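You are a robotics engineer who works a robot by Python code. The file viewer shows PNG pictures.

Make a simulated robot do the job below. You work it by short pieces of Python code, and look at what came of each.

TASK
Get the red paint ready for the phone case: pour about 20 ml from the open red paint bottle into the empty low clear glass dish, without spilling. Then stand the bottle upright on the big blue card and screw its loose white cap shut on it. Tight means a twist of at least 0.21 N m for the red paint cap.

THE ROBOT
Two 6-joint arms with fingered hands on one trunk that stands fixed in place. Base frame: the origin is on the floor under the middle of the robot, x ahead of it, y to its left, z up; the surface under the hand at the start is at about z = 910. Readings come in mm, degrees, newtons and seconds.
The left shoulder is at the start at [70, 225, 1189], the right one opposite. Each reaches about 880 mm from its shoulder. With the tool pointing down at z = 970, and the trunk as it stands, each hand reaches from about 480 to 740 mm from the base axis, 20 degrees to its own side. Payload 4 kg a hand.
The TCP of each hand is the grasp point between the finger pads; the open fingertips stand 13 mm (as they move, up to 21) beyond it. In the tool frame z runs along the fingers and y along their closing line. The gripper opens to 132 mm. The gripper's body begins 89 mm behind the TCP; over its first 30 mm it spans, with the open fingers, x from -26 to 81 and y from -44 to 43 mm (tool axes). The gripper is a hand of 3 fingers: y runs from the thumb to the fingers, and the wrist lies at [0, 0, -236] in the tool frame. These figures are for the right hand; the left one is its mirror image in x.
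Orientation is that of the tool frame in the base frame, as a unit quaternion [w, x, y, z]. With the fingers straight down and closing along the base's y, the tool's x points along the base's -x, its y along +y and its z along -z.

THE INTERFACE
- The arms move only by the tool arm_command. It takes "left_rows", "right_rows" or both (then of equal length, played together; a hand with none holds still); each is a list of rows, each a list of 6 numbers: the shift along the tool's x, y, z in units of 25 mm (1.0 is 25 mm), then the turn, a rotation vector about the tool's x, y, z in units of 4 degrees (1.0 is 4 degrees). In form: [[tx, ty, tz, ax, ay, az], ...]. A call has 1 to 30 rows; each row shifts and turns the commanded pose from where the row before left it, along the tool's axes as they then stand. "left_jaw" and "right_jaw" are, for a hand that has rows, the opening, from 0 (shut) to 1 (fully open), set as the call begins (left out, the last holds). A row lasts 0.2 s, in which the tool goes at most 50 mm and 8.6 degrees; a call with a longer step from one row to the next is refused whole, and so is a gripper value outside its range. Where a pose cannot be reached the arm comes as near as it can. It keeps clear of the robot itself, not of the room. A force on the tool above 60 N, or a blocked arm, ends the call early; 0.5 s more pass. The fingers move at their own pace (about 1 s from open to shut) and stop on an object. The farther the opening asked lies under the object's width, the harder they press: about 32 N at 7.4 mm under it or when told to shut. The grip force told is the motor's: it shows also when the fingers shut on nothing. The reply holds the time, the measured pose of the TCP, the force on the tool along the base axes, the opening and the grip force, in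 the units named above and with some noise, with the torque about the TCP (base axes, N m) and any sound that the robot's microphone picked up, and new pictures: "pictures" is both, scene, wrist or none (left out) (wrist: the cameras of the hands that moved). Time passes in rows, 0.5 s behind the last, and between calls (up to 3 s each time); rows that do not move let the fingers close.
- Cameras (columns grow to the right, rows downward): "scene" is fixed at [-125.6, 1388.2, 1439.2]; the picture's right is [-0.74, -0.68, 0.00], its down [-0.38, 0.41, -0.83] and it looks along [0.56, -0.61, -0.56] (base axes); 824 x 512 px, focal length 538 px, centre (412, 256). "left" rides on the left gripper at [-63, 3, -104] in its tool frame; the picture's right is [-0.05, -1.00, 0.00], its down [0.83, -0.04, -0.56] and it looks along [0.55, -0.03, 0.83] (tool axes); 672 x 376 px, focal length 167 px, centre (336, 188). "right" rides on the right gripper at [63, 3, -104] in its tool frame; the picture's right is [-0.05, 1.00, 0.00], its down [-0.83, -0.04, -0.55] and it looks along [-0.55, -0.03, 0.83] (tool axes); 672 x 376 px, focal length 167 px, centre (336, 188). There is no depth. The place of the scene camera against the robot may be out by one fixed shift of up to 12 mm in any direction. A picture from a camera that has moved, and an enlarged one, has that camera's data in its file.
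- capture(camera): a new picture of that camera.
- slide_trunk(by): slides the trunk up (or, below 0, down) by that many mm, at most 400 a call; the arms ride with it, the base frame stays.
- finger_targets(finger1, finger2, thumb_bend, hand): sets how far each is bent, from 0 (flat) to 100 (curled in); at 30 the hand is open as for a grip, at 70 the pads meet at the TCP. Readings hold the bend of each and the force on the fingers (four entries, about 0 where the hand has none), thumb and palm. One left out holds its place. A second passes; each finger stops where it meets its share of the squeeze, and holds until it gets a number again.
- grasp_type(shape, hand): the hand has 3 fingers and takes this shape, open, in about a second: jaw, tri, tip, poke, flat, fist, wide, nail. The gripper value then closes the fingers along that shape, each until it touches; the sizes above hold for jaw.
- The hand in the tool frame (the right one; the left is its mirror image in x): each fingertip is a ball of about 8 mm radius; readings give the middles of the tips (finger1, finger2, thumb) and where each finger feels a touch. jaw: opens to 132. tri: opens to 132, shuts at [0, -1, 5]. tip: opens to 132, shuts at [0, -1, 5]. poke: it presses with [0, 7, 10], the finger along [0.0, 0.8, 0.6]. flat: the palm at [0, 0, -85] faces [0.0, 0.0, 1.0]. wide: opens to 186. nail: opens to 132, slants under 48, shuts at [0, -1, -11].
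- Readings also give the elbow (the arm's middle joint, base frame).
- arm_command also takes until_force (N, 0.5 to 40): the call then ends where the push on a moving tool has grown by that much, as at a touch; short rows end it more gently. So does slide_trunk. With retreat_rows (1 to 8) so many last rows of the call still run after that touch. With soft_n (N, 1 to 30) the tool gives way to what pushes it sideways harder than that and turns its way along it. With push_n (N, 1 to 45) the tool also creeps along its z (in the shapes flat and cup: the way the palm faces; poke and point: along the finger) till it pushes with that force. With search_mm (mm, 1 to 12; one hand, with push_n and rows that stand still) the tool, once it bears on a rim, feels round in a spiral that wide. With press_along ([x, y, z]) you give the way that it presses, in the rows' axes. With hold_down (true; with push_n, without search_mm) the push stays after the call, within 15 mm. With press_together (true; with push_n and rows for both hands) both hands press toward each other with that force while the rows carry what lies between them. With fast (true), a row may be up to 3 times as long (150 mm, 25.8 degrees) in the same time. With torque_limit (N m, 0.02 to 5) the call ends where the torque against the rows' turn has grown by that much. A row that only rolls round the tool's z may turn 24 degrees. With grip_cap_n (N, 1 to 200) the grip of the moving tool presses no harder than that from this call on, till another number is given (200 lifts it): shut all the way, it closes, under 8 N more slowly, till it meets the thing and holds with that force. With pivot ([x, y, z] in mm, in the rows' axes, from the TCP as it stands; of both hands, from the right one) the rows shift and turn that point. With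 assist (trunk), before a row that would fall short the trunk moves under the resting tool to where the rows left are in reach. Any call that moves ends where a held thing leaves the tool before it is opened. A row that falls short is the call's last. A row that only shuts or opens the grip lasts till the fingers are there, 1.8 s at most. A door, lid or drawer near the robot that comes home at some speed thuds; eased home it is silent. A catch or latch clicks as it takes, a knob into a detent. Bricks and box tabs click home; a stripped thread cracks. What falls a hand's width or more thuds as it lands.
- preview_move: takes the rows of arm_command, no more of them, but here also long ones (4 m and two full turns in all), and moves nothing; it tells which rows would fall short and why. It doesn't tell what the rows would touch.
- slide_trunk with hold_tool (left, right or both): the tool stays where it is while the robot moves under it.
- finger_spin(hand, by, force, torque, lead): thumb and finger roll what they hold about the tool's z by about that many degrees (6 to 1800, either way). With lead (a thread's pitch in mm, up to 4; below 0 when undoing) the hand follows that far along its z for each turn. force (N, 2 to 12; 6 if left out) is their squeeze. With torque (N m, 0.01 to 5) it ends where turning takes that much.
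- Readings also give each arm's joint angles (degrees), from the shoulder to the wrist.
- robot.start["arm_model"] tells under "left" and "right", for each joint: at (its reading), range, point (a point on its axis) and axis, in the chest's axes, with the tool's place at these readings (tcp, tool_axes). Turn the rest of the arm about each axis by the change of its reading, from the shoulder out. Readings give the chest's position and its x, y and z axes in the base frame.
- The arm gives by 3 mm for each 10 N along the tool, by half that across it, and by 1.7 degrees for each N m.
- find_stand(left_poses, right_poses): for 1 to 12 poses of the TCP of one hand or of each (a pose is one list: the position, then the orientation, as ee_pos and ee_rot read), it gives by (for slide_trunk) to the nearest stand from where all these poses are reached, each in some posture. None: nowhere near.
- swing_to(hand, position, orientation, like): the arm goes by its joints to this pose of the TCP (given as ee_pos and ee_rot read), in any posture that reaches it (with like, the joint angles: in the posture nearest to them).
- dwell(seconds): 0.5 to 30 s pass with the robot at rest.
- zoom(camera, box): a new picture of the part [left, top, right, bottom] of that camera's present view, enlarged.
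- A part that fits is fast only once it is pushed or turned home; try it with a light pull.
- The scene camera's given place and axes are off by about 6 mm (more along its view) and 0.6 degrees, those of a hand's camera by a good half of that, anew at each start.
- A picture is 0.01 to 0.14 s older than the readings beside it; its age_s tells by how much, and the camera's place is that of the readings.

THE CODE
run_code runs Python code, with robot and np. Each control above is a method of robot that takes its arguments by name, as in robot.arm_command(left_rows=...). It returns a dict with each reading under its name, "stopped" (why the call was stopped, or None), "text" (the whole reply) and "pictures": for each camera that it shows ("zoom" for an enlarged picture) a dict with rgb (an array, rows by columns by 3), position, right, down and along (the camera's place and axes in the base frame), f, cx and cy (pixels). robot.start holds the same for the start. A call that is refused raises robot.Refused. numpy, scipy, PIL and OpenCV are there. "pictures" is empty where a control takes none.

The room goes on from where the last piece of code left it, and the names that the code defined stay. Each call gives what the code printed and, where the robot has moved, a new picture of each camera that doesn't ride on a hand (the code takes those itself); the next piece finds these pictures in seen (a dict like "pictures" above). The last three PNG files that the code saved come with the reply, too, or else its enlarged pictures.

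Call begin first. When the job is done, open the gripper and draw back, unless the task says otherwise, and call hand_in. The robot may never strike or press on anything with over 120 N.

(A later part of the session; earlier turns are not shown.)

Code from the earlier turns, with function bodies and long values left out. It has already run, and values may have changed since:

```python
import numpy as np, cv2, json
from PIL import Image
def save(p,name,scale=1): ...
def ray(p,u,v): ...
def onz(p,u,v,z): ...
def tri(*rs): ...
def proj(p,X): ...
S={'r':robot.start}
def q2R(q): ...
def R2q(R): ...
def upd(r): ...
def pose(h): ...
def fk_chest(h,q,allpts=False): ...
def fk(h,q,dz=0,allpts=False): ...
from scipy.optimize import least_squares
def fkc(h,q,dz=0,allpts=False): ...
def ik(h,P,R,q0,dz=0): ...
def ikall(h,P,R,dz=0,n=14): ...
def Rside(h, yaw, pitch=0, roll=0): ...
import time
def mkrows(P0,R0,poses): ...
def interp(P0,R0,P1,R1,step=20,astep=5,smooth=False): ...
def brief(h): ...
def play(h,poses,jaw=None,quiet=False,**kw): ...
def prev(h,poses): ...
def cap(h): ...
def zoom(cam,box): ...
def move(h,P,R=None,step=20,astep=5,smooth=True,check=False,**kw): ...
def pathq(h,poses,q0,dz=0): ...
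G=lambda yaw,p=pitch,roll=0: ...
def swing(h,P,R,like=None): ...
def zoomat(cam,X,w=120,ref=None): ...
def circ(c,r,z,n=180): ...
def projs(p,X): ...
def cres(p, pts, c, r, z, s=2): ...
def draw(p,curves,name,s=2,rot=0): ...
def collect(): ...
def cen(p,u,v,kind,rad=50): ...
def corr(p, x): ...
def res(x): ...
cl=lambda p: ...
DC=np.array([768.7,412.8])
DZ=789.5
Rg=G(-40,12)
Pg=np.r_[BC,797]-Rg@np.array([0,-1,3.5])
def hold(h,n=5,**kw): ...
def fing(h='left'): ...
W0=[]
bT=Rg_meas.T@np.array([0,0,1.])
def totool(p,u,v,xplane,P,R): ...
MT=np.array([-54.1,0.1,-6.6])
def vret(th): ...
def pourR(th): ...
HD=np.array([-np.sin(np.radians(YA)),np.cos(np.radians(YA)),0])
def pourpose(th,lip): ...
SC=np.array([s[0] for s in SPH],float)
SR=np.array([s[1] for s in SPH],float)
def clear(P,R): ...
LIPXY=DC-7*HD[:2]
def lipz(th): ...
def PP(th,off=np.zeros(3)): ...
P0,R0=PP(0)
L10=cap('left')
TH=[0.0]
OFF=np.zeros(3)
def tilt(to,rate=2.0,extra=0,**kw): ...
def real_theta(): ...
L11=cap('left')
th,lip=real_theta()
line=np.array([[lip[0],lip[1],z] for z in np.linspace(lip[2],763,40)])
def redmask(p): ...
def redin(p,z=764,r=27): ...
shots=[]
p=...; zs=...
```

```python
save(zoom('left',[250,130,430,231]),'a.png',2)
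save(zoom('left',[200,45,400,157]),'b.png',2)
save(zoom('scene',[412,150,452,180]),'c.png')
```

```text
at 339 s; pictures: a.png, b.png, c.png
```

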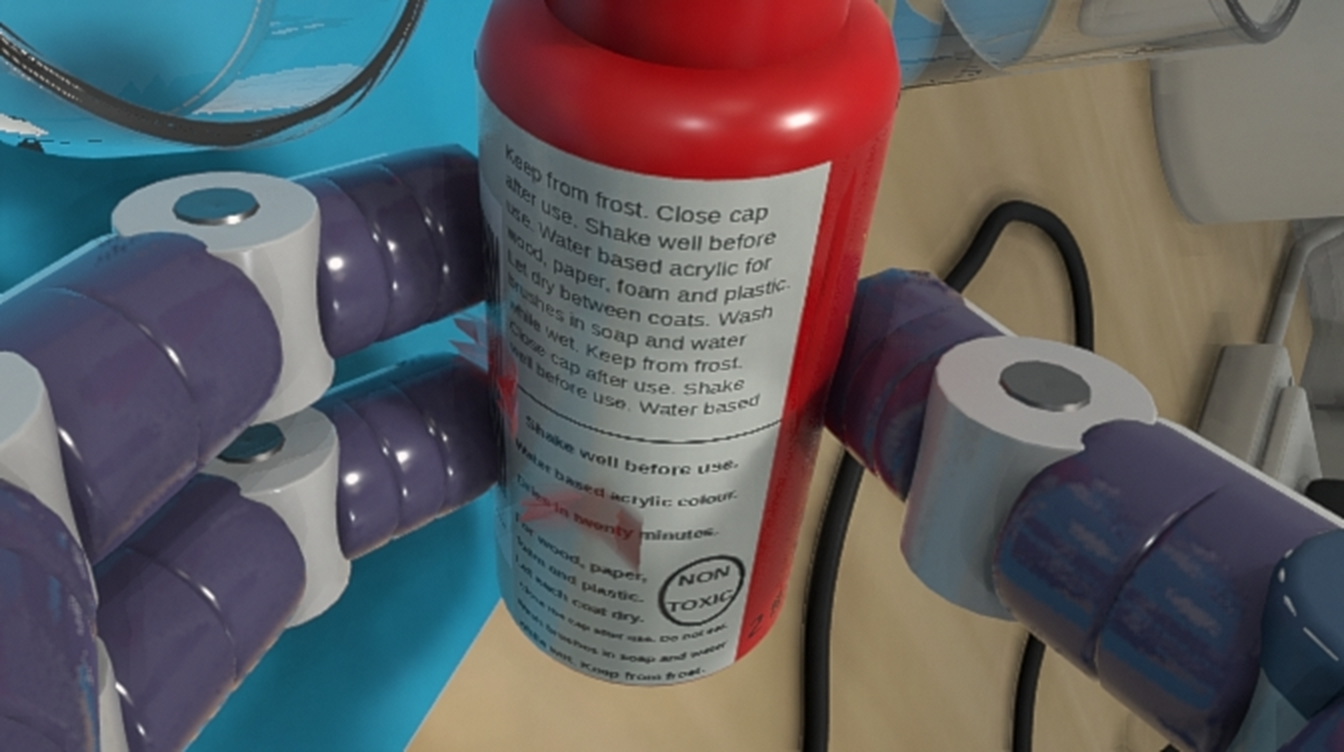

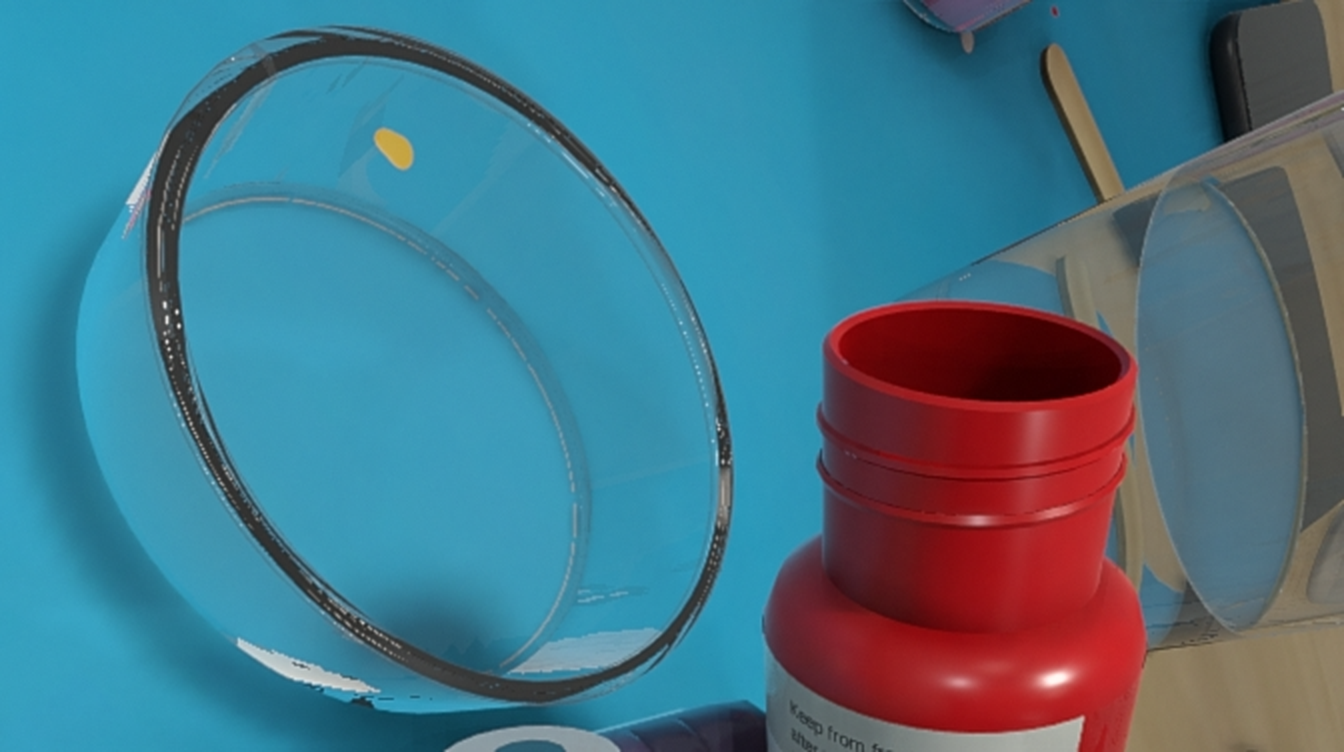

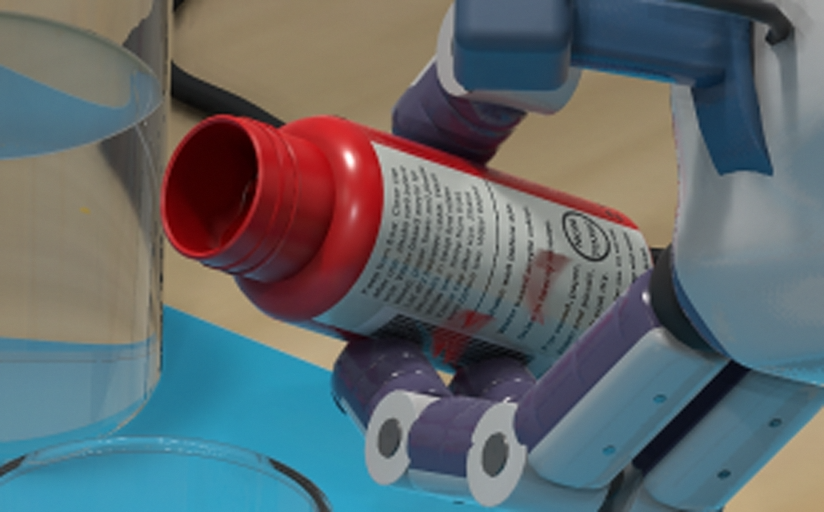

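```python
for th in [64,66,68,70,72]:
    r=tilt(th,1.0,extra=4,quiet=True,pictures='wrist'); p=r['pictures']['left']
    n=redin(p); print(th,S['r']['time_s'],n,real_theta(),S['r']['left_mean force'])
    if n[0]>3: break
save(zoom('left',[190,15,410,138]),'b.png',2)
save(zoom('scene',[395,145,455,200]),'c.png')
```

```text
64 340.2 (0, 4020) (np.float64(64.14911801080514), array([766.13, 407.56, 834.45])) [0.37, -0.03, -0.73]
66 341.5 (0, 4278) (np.float64(65.9855819462278), array([767.93, 406.55, 832.16])) [-0.1, -0.04, -0.75]
68 342.8 (0, 4571) (np.float64(68.09418710321125), array([768.03, 405.48, 830.92])) [-0.01, 0.12, -0.91]
70 344.6 (0, 4670) (np.float64(70.25403904686058), array([766.3 , 406.67, 829.21])) [0.01, 0.16, -0.7]
72 346.5 (0, 4860) (np.float64(71.81462028916849), array([766.96, 406.42, 827.69])) [-0.09, 0.12, -0.5]
at 348 s; pictures: scene, b.png, c.png
```

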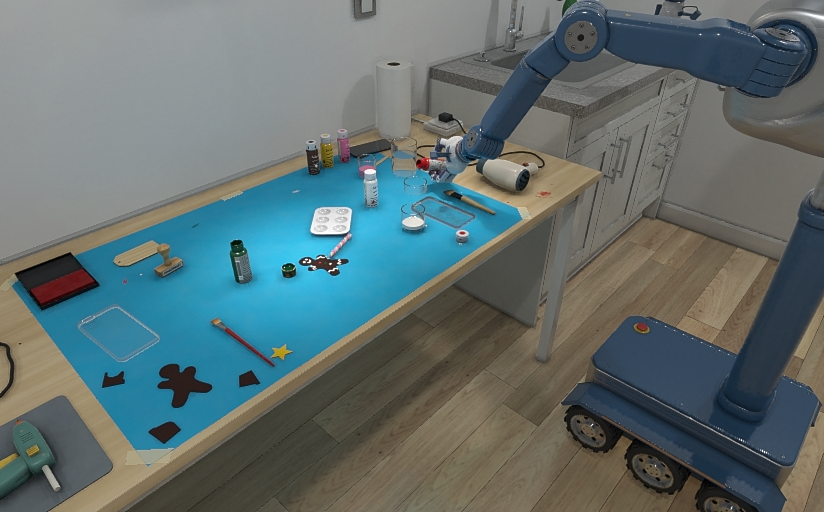

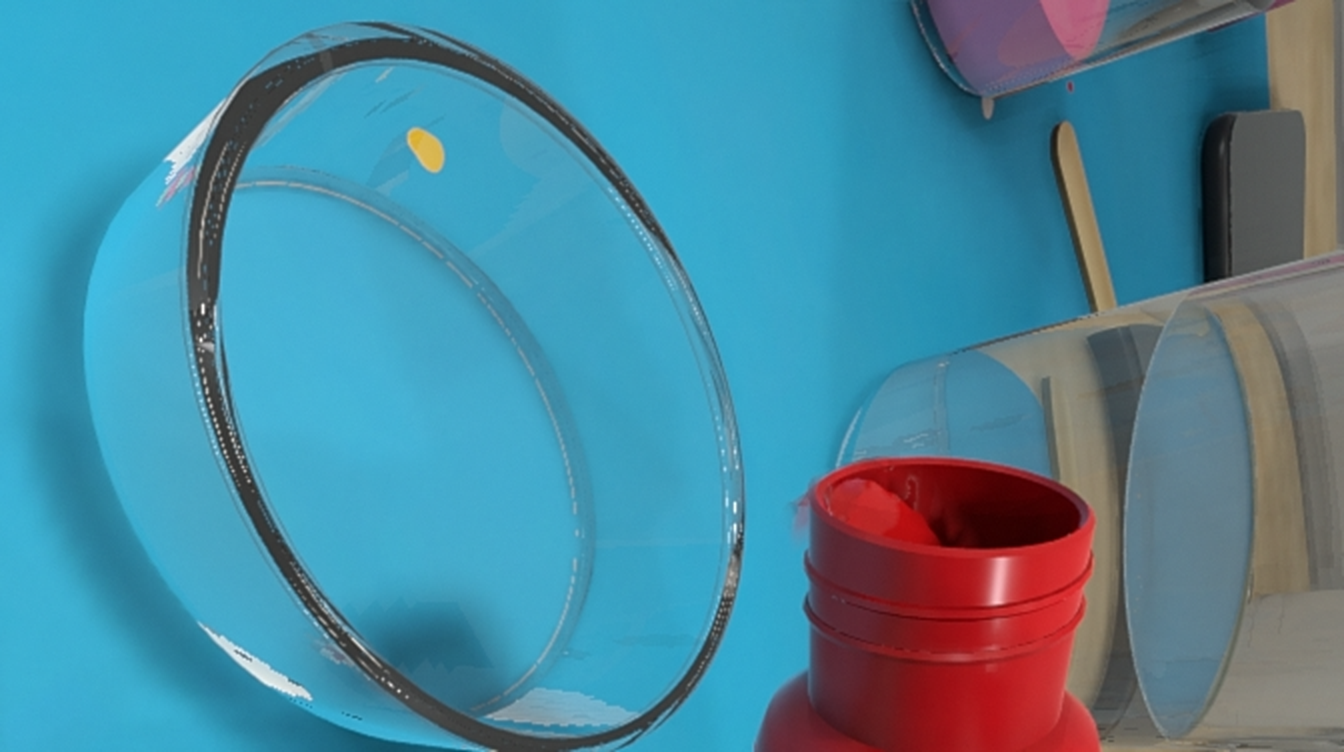

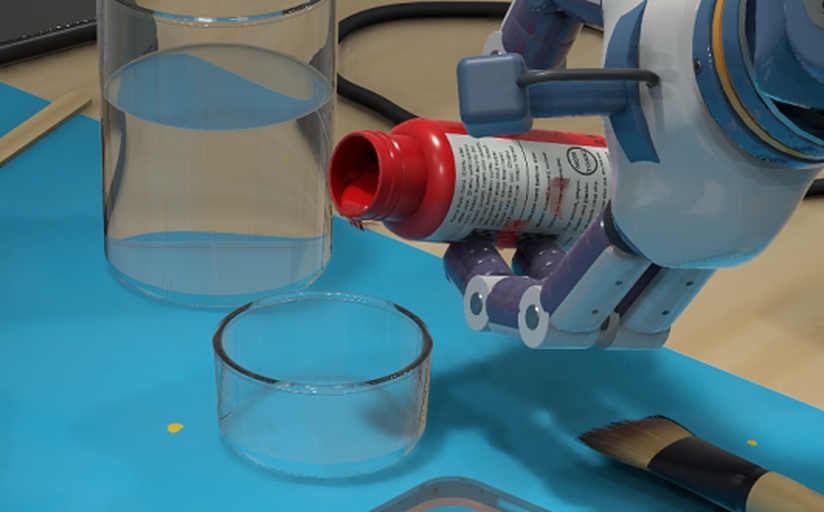

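```python
OFF=HD*7+np.array([0,0,4.])
print([np.round(clear(*PP(t,OFF))[:2],1) for t in (72,76,80,85,90)])
r=tilt(76,1.0,extra=0,quiet=True); print(S['r']['time_s'],real_theta())
BOX=[190,5,410,128]
ims=[]
for i in range(4):
    p=zoom('left',BOX); ims.append(p['rgb'].astype(np.uint8)); 
    d=upd(robot.dwell(seconds=0.5)); print(d['time_s'],redin(p))
Image.fromarray(np.vstack([np.hstack(ims[:2]),np.hstack(ims[2:])])).save('a.png')
save(zoom('scene',[395,145,455,200]),'c.png')
```

```text
[array([17.2, 10.6]), array([17.7, 10.3]), array([18.4, 10.2]), array([20.3, 10.8]), array([22.4, 11.4])]
349.5 (np.float64(76.18917951764885), array([769.21, 414.71, 825.69]))
351.0 (2497, 42014)
352.5 (7485, 42042)
353.9 (10446, 41958)
355.4 (12921, 41958)
at 357 s; pictures: scene, a.png, c.png
```

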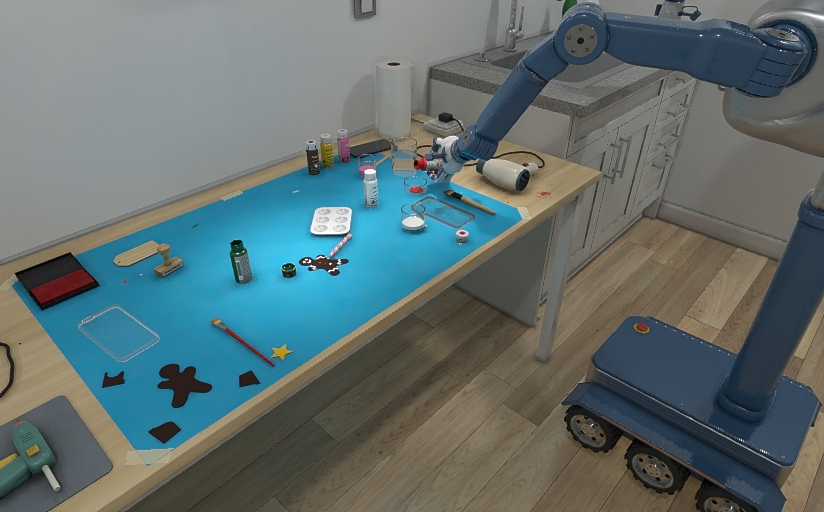

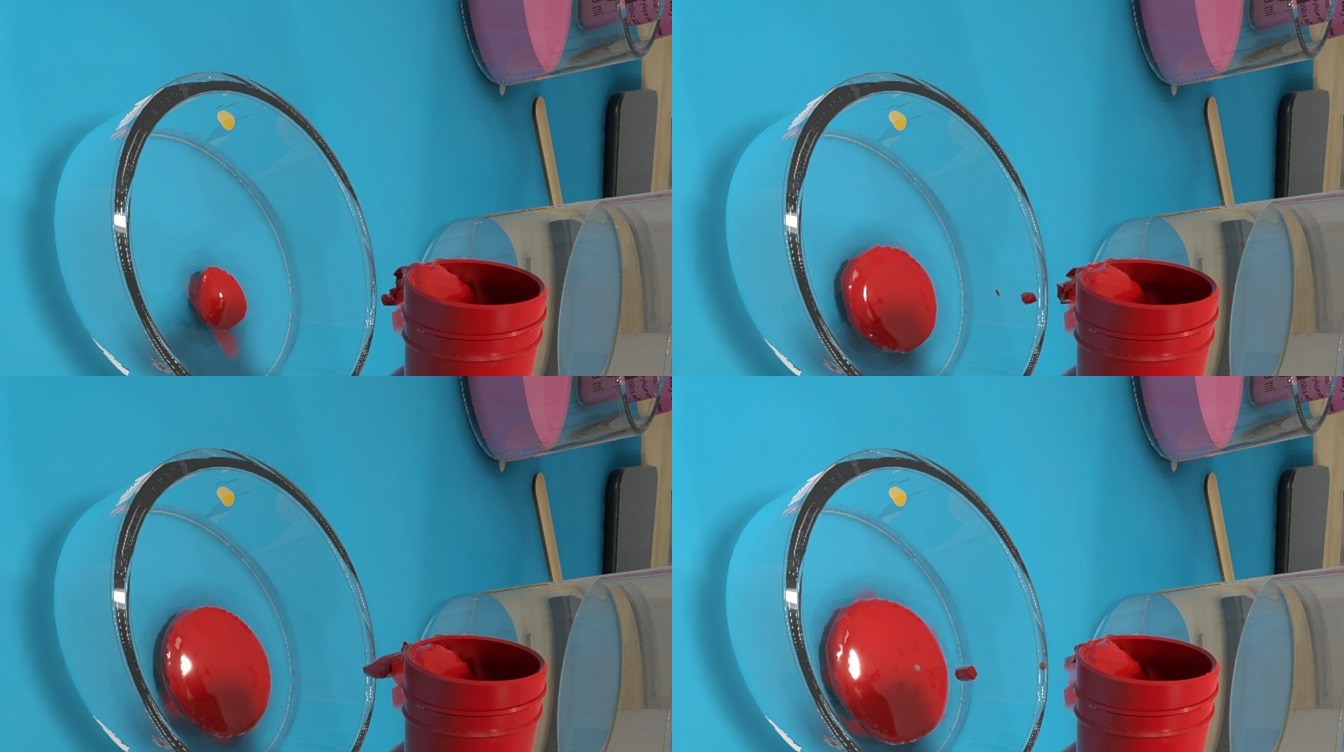

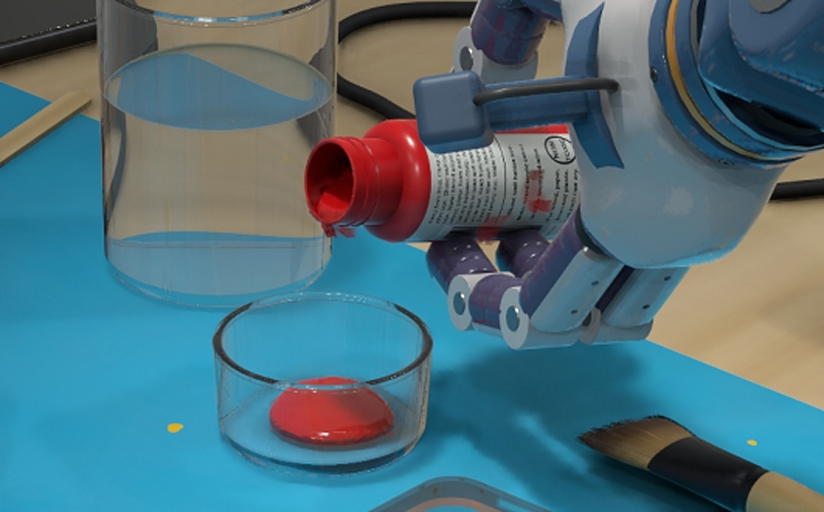

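```python
BOX=[170,10,420,150]
r=tilt(80,1.0,extra=0,quiet=True); print(S['r']['time_s'],real_theta())
ims=[]
for i in range(4):
    p=zoom('left',BOX); ims.append(p['rgb'].astype(np.uint8)); 
    d=upd(robot.dwell(seconds=0.5)); print(d['time_s'],redin(p))
r=tilt(64,2.0,extra=0,quiet=True); print(S['r']['time_s'],real_theta())
Image.fromarray(np.vstack([np.hstack(ims[:2]),np.hstack(ims[2:])])).save('a.png')
d=upd(robot.dwell(seconds=5))
A1=zoom('left',[180,25,400,148]); save(A1,'b.png',2)
save(zoom('scene',[395,145,455,200]),'c.png')
```

```text
362.0 (np.float64(79.95824670945048), array([770.53, 413.26, 823.89]))
363.4 (17604, 36318)
364.9 (21525, 36312)
366.3 (23373, 36312)
367.7 (24956, 36312)
370.0 (np.float64(64.11657754156633), array([768.19, 413.23, 837.77]))
at 376 s; pictures: scene, a.png, b.png, c.png
```

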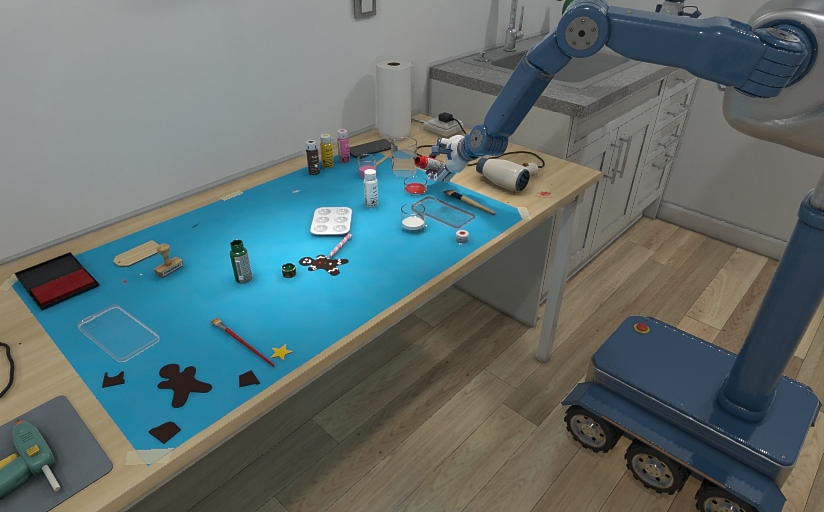

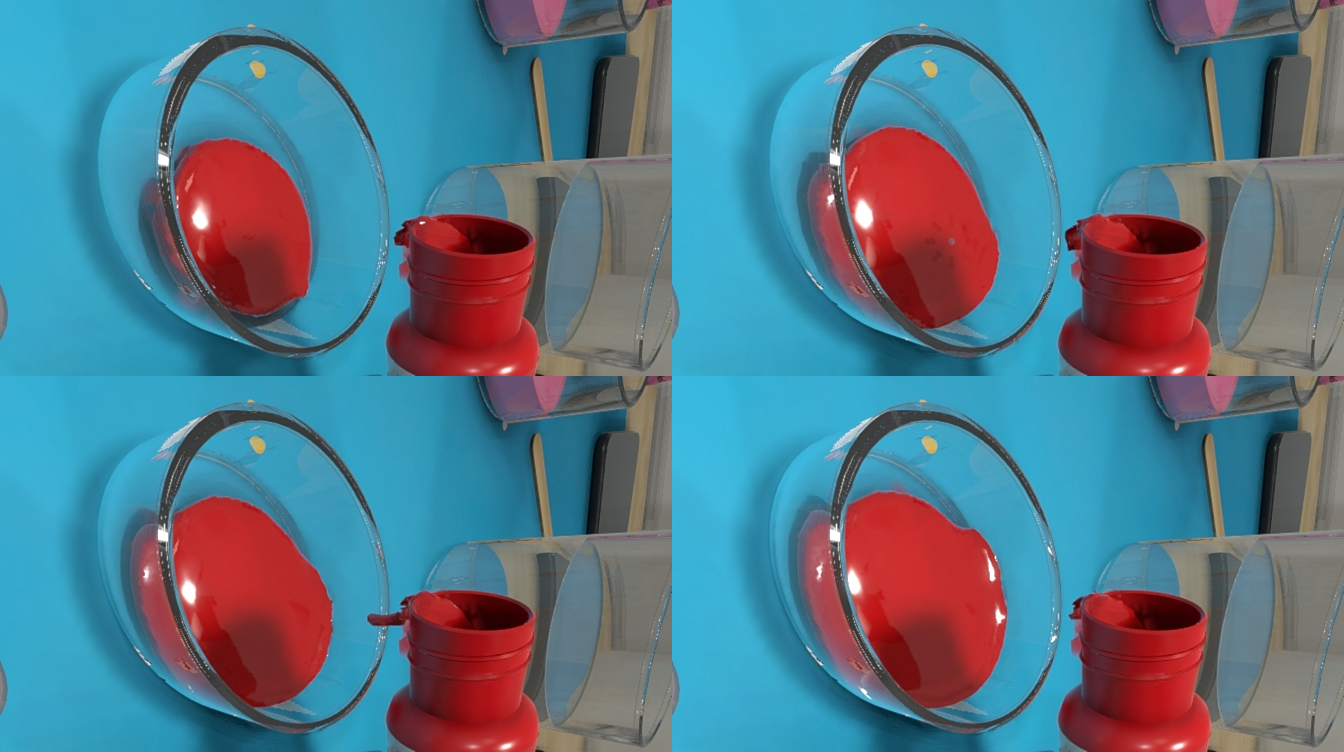

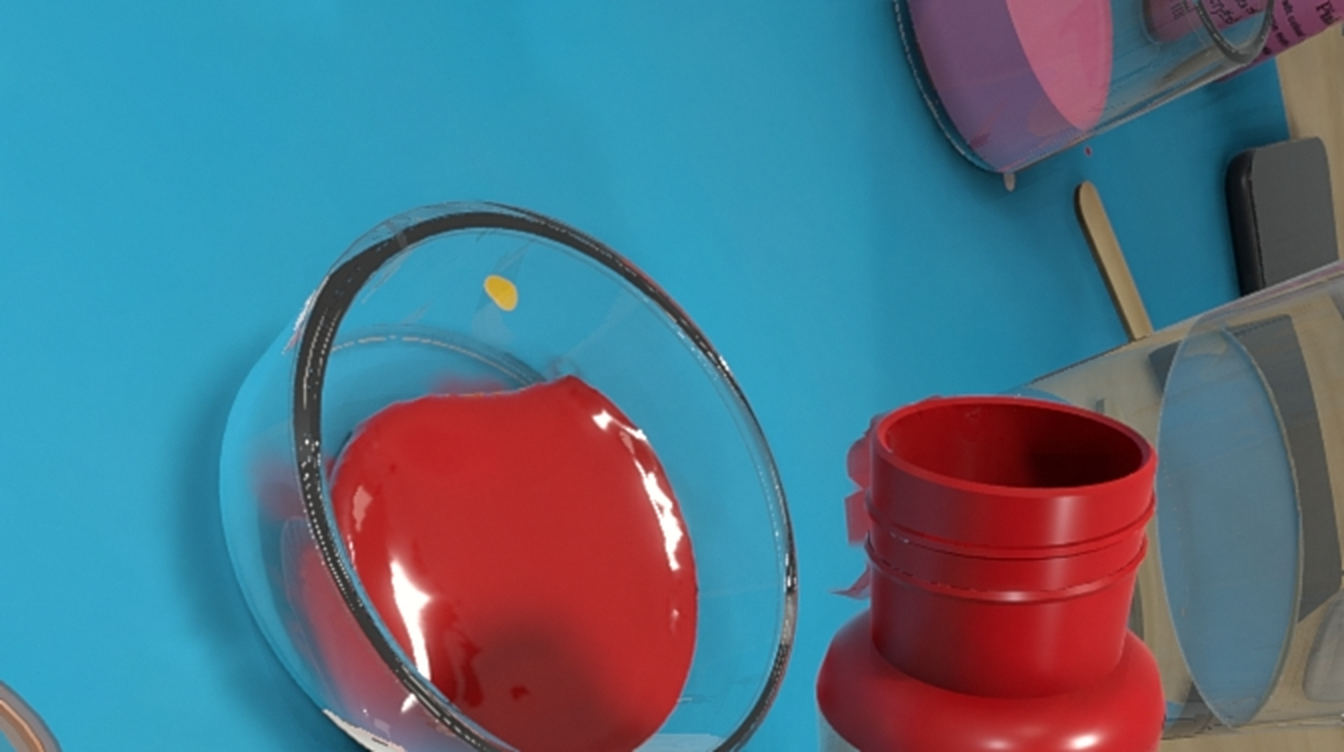

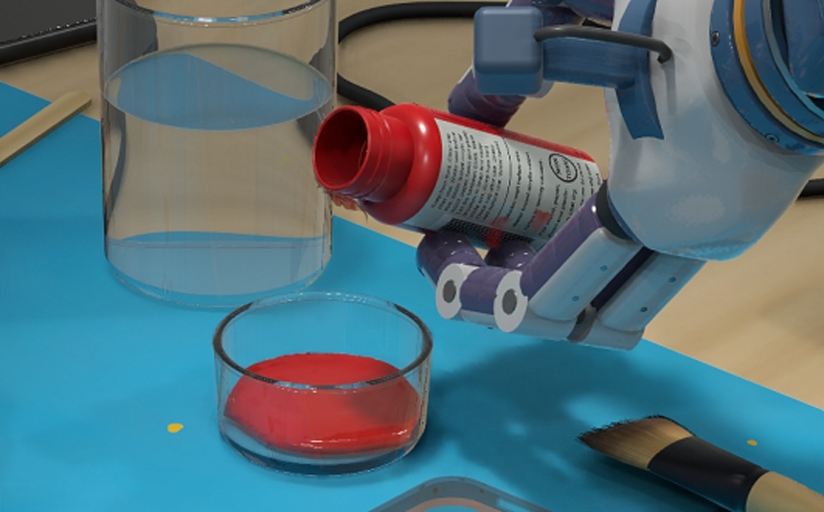

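```python
t0=time.time()
def weigh(n):
    W=[]
    for i in range(n):
        d=upd(robot.dwell(seconds=30)); W.append(d['left_mean force'])
    W=np.array(W); print(W[:,2],W.mean(0).round(3), round(W[:,2].mean(),4)); return W
W1=weigh(2); print(time.time()-t0)
def oncyl(p,u,v,c,r,far=True):
    o,d=ray(p,u,v); oo=o[:2]-c; a=d[:2]@d[:2]; b=2*oo@d[:2]; cc=oo@oo-r*r
    D=b*b-4*a*cc
    if D<0: return None
    t=(-b+(1 if far else -1)*np.sqrt(D))/(2*a); return o+t*d
pa=cl(A1)
RO=[(480,201),(295,400),(797,570),(700,330),(360,240),(400,700)]
s=least_squares(lambda x:cres(pa,RO,x,x[2],DZ),[768,412,32]);print(s.x,s.fun); ca=s.x[:2]
print('paint edge',[oncyl(pa,u/2,v/2,ca,29.3) for u,v in [(575,376),(640,430),(680,510),(697,600),(685,690)]])
print('floor ring',[oncyl(pa,u/2,v/2,ca,27.7) for u,v in [(400,338),(470,352),(520,380)]])
print('floor edge',[oncyl(pa,u/2,v/2,ca,29.3) for u,v in [(400,324),(470,337),(530,370)]])
A2=zoom('left',[180,45,400,168]); save(A2,'b.png',2)
```

```text
[-0.6  -0.61] [ 0.04  0.   -0.6 ] -0.605
67.51184296607971
[768.43 412.37  32.47] [ 0.22 -0.57 -0.28  0.21 -0.01  0.42]
paint edge [array([794.91, 424.91, 768.64]), array([797.55, 415.62, 771.4 ]), array([796.63, 404.41, 770.85]), array([790.72, 393.35, 770.24]), array([779.26, 385.15, 770.47])]
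floor ring [array([779.18, 437.9 , 762.52]), array([786.79, 433.11, 762.67]), array([791.5 , 427.7 , 762.19])]
floor edge [array([780.48, 439.08, 762.37]), array([787.73, 434.41, 763.24]), array([793.19, 428.04, 763.11])]
at 436 s; pictures: scene, b.png
```

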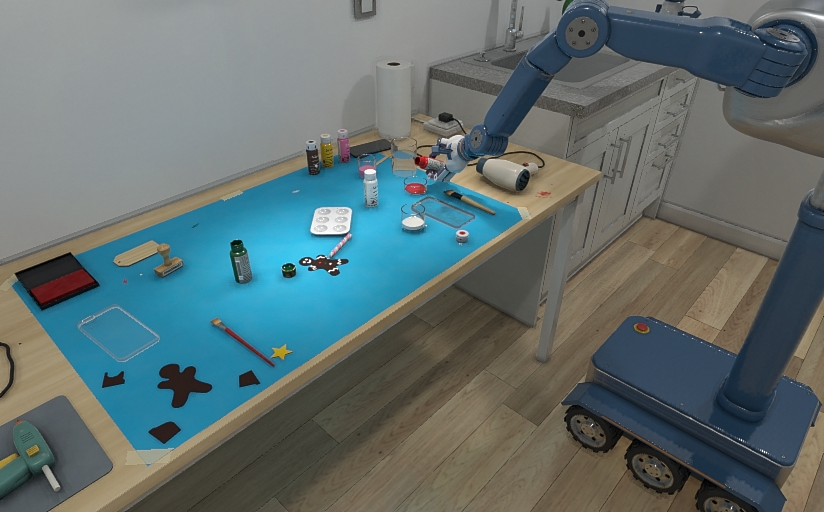

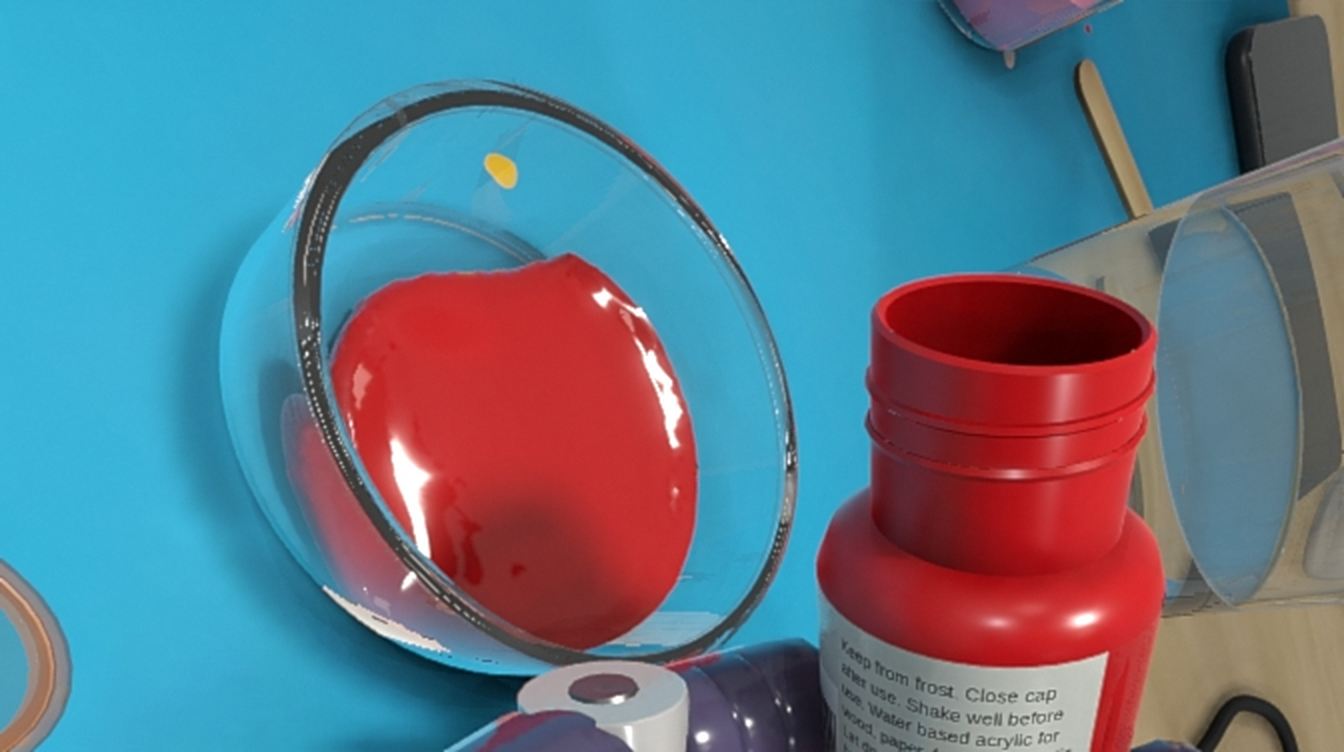

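```python
W1=np.vstack([W1,weigh(6)]); print(W1[:,2].mean(), np.mean(W0,0)[2])
A3=zoom('left',[180,45,400,168]); 
pa=cl(A3)
draw(pa,[(circ(ca,29.3,762.7),(255,255,0)),(circ(ca,29.3,770.3),(0,255,0)),(circ(ca,32.4,DZ),(255,0,255))],'b.png')
SZ=zoom('scene',[398,172,434,198]); save(SZ,'c.png')
```

```text
[-0.65 -0.65 -0.67 -0.64 -0.67 -0.64] [ 0.01 -0.01 -0.65] -0.6533
-0.64125 -0.7516666666666668
at 616 s; pictures: scene, b.png, c.png
```

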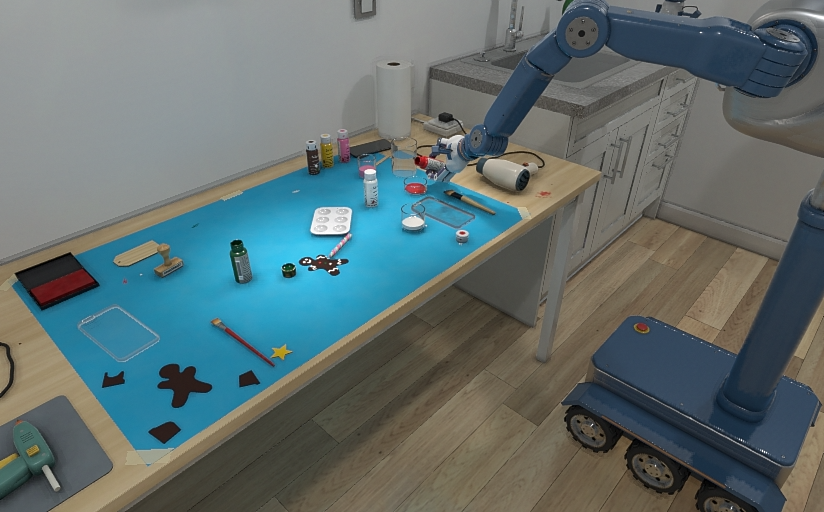

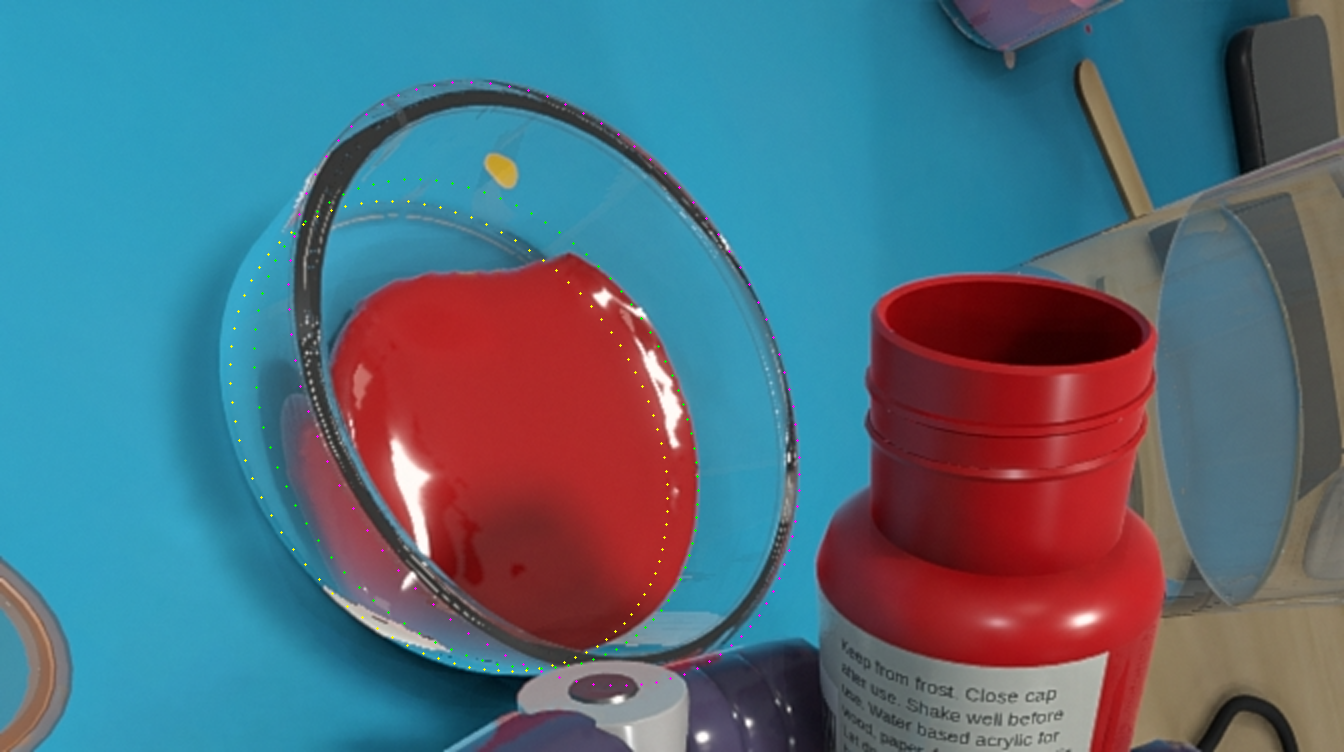

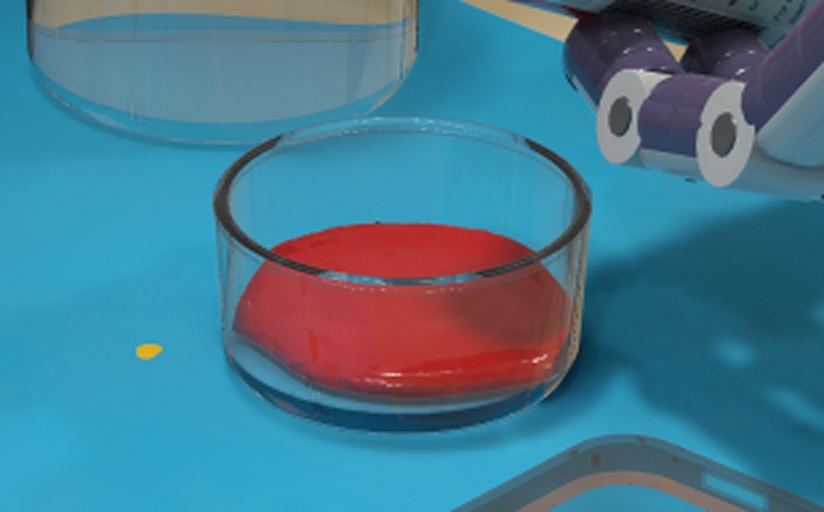

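```python
OFF=HD*10+np.array([-4,0,6.])
print([np.round(clear(*PP(t,OFF))[:2],1) for t in (64,68,72,76,80,85,90)])
tilt(66,0.5,quiet=True)
r=tilt(82,2.0,extra=0,quiet=True); print(S['r']['time_s'],real_theta())
ims=[]
for i in range(4):
    p=zoom('left',BOX); ims.append(p['rgb'].astype(np.uint8)); 
    d=upd(robot.dwell(seconds=0.6)); print(d['time_s'],redin(p))
r=tilt(64,2.0,extra=0,quiet=True); print(S['r']['time_s'],real_theta())
Image.fromarray(np.vstack([np.hstack(ims[:2]),np.hstack(ims[2:])])).save('a.png')
d=upd(robot.dwell(seconds=10))
A4=zoom('left',[170,50,400,179]); pa=cl(A4)
draw(pa,[(circ(ca,29.3,762.7),(255,255,0)),(circ(ca,29.3,770.3),(0,255,0)),(circ(ca,32.4,DZ),(255,0,255))],'b.png')
SZ=zoom('scene',[398,172,434,198]); save(SZ,'c.png')
```

```text
[array([19.7, 15.1]), array([19.2, 13.7]), array([19.2, 13. ]), array([19.7, 12.7]), array([20.4, 12.5]), array([22.3, 13. ]), array([24.4, 13.5])]
619.9 (np.float64(81.91101145134097), array([765.41, 416.22, 824.49]))
621.4 (22072, 33287)
622.9 (23385, 33344)
624.4 (24578, 33352)
626.0 (27359, 33344)
628.6 (np.float64(63.98557200542988), array([765.5 , 416.  , 840.91]))
at 640 s; pictures: scene, a.png, b.png, c.png
```

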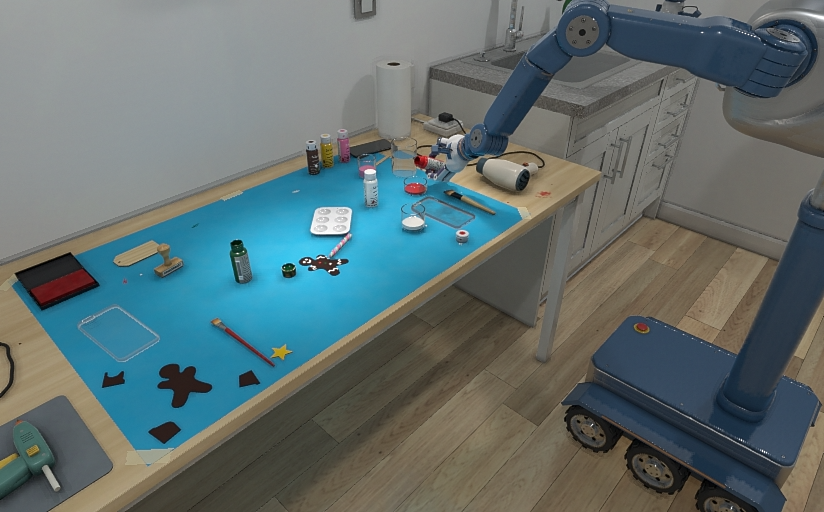

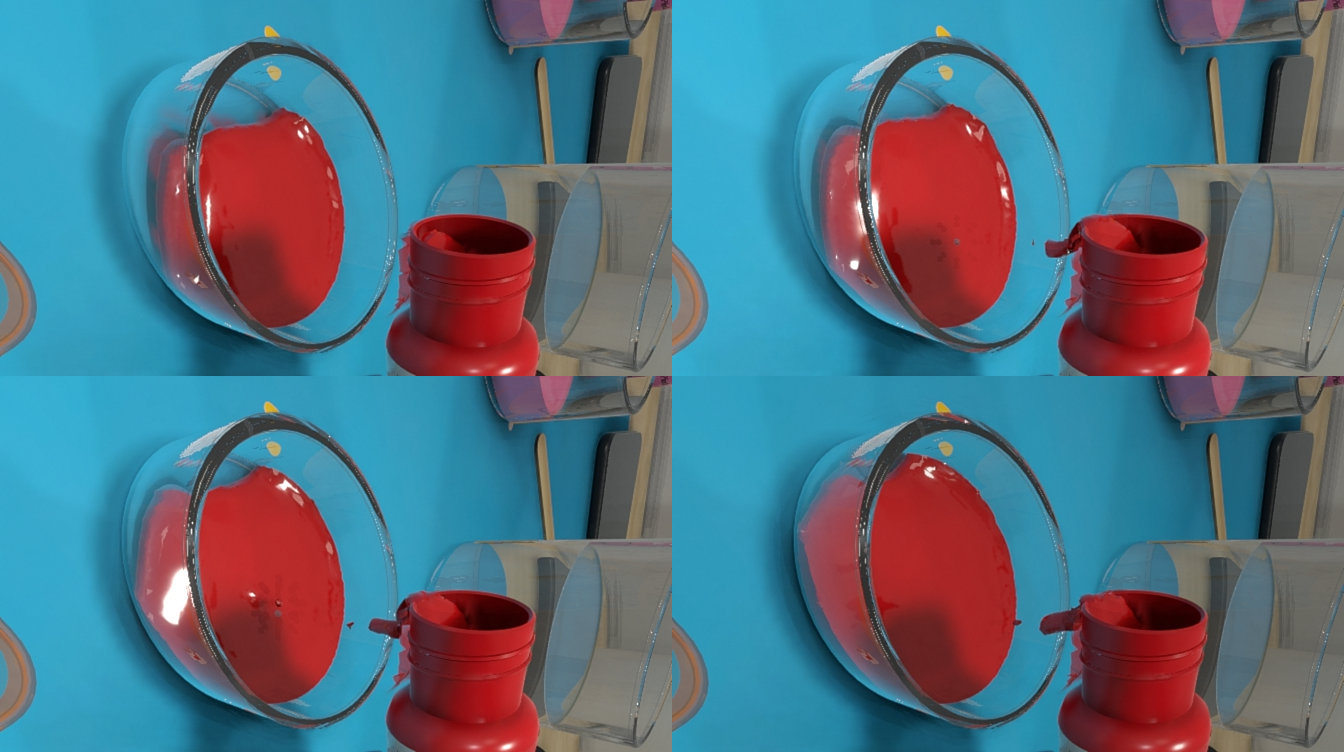

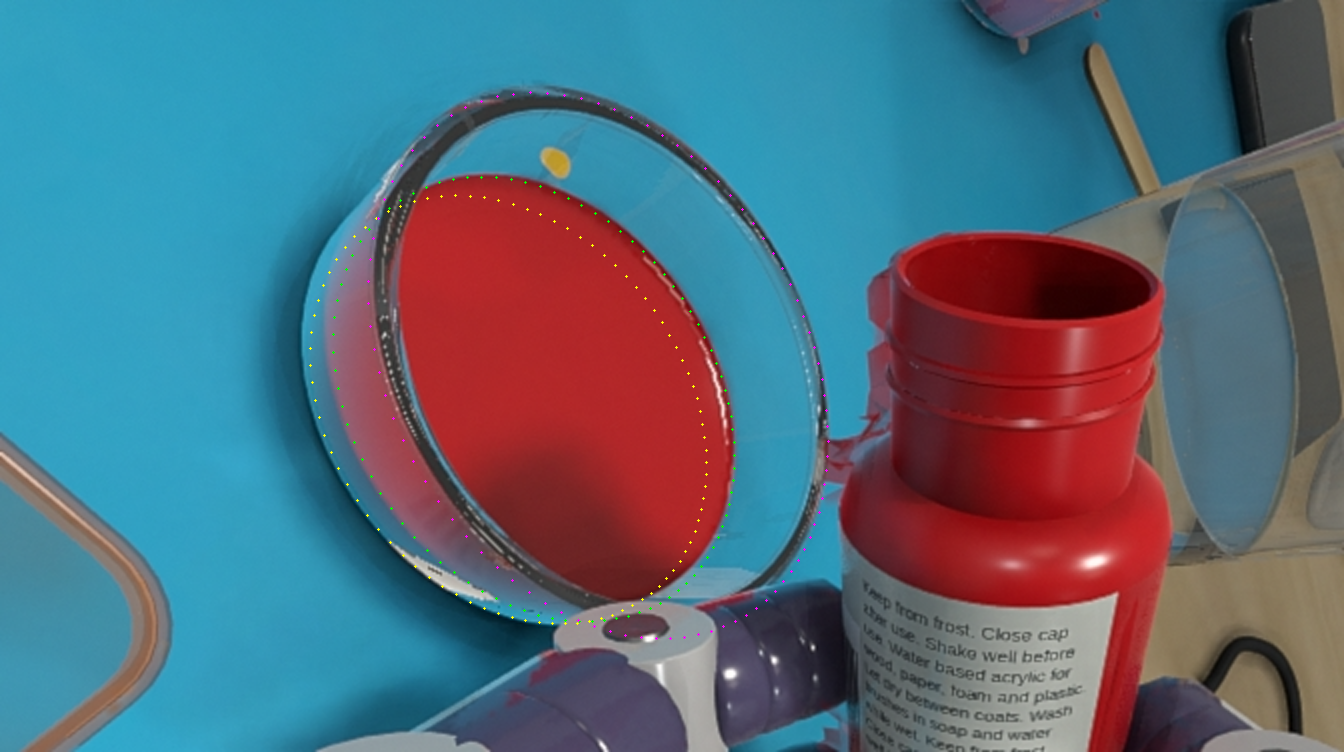

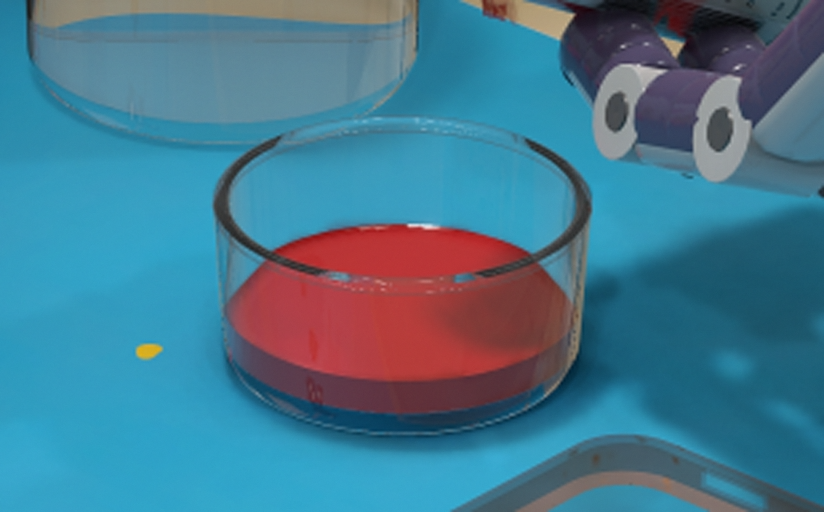

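```python
W2=weigh(8); print(np.mean(W0,0)[2],W1[:,2].mean(),W2[:,2].mean())
A5=zoom('left',[215,55,327,118]); A6=zoom('left',[230,90,342,153])
for A,nm in [(A5,'a.png'),(A6,'b.png')]:
    draw(cl(A),[(circ(ca,29.3,762.7),(255,255,0)),(circ(ca,29.3,770.3),(0,255,0)),(circ(ca,32.4,DZ),(255,0,255))],nm)
save(zoom('scene',[395,145,455,200]),'c.png')
```

```text
[-0.57 -0.58 -0.57 -0.59 -0.58 -0.61 -0.56 -0.57] [-0.01 -0.01 -0.58] -0.5787
-0.7516666666666668 -0.64125 -0.5787499999999999
at 880 s; pictures: scene, a.png, b.png, c.png
```

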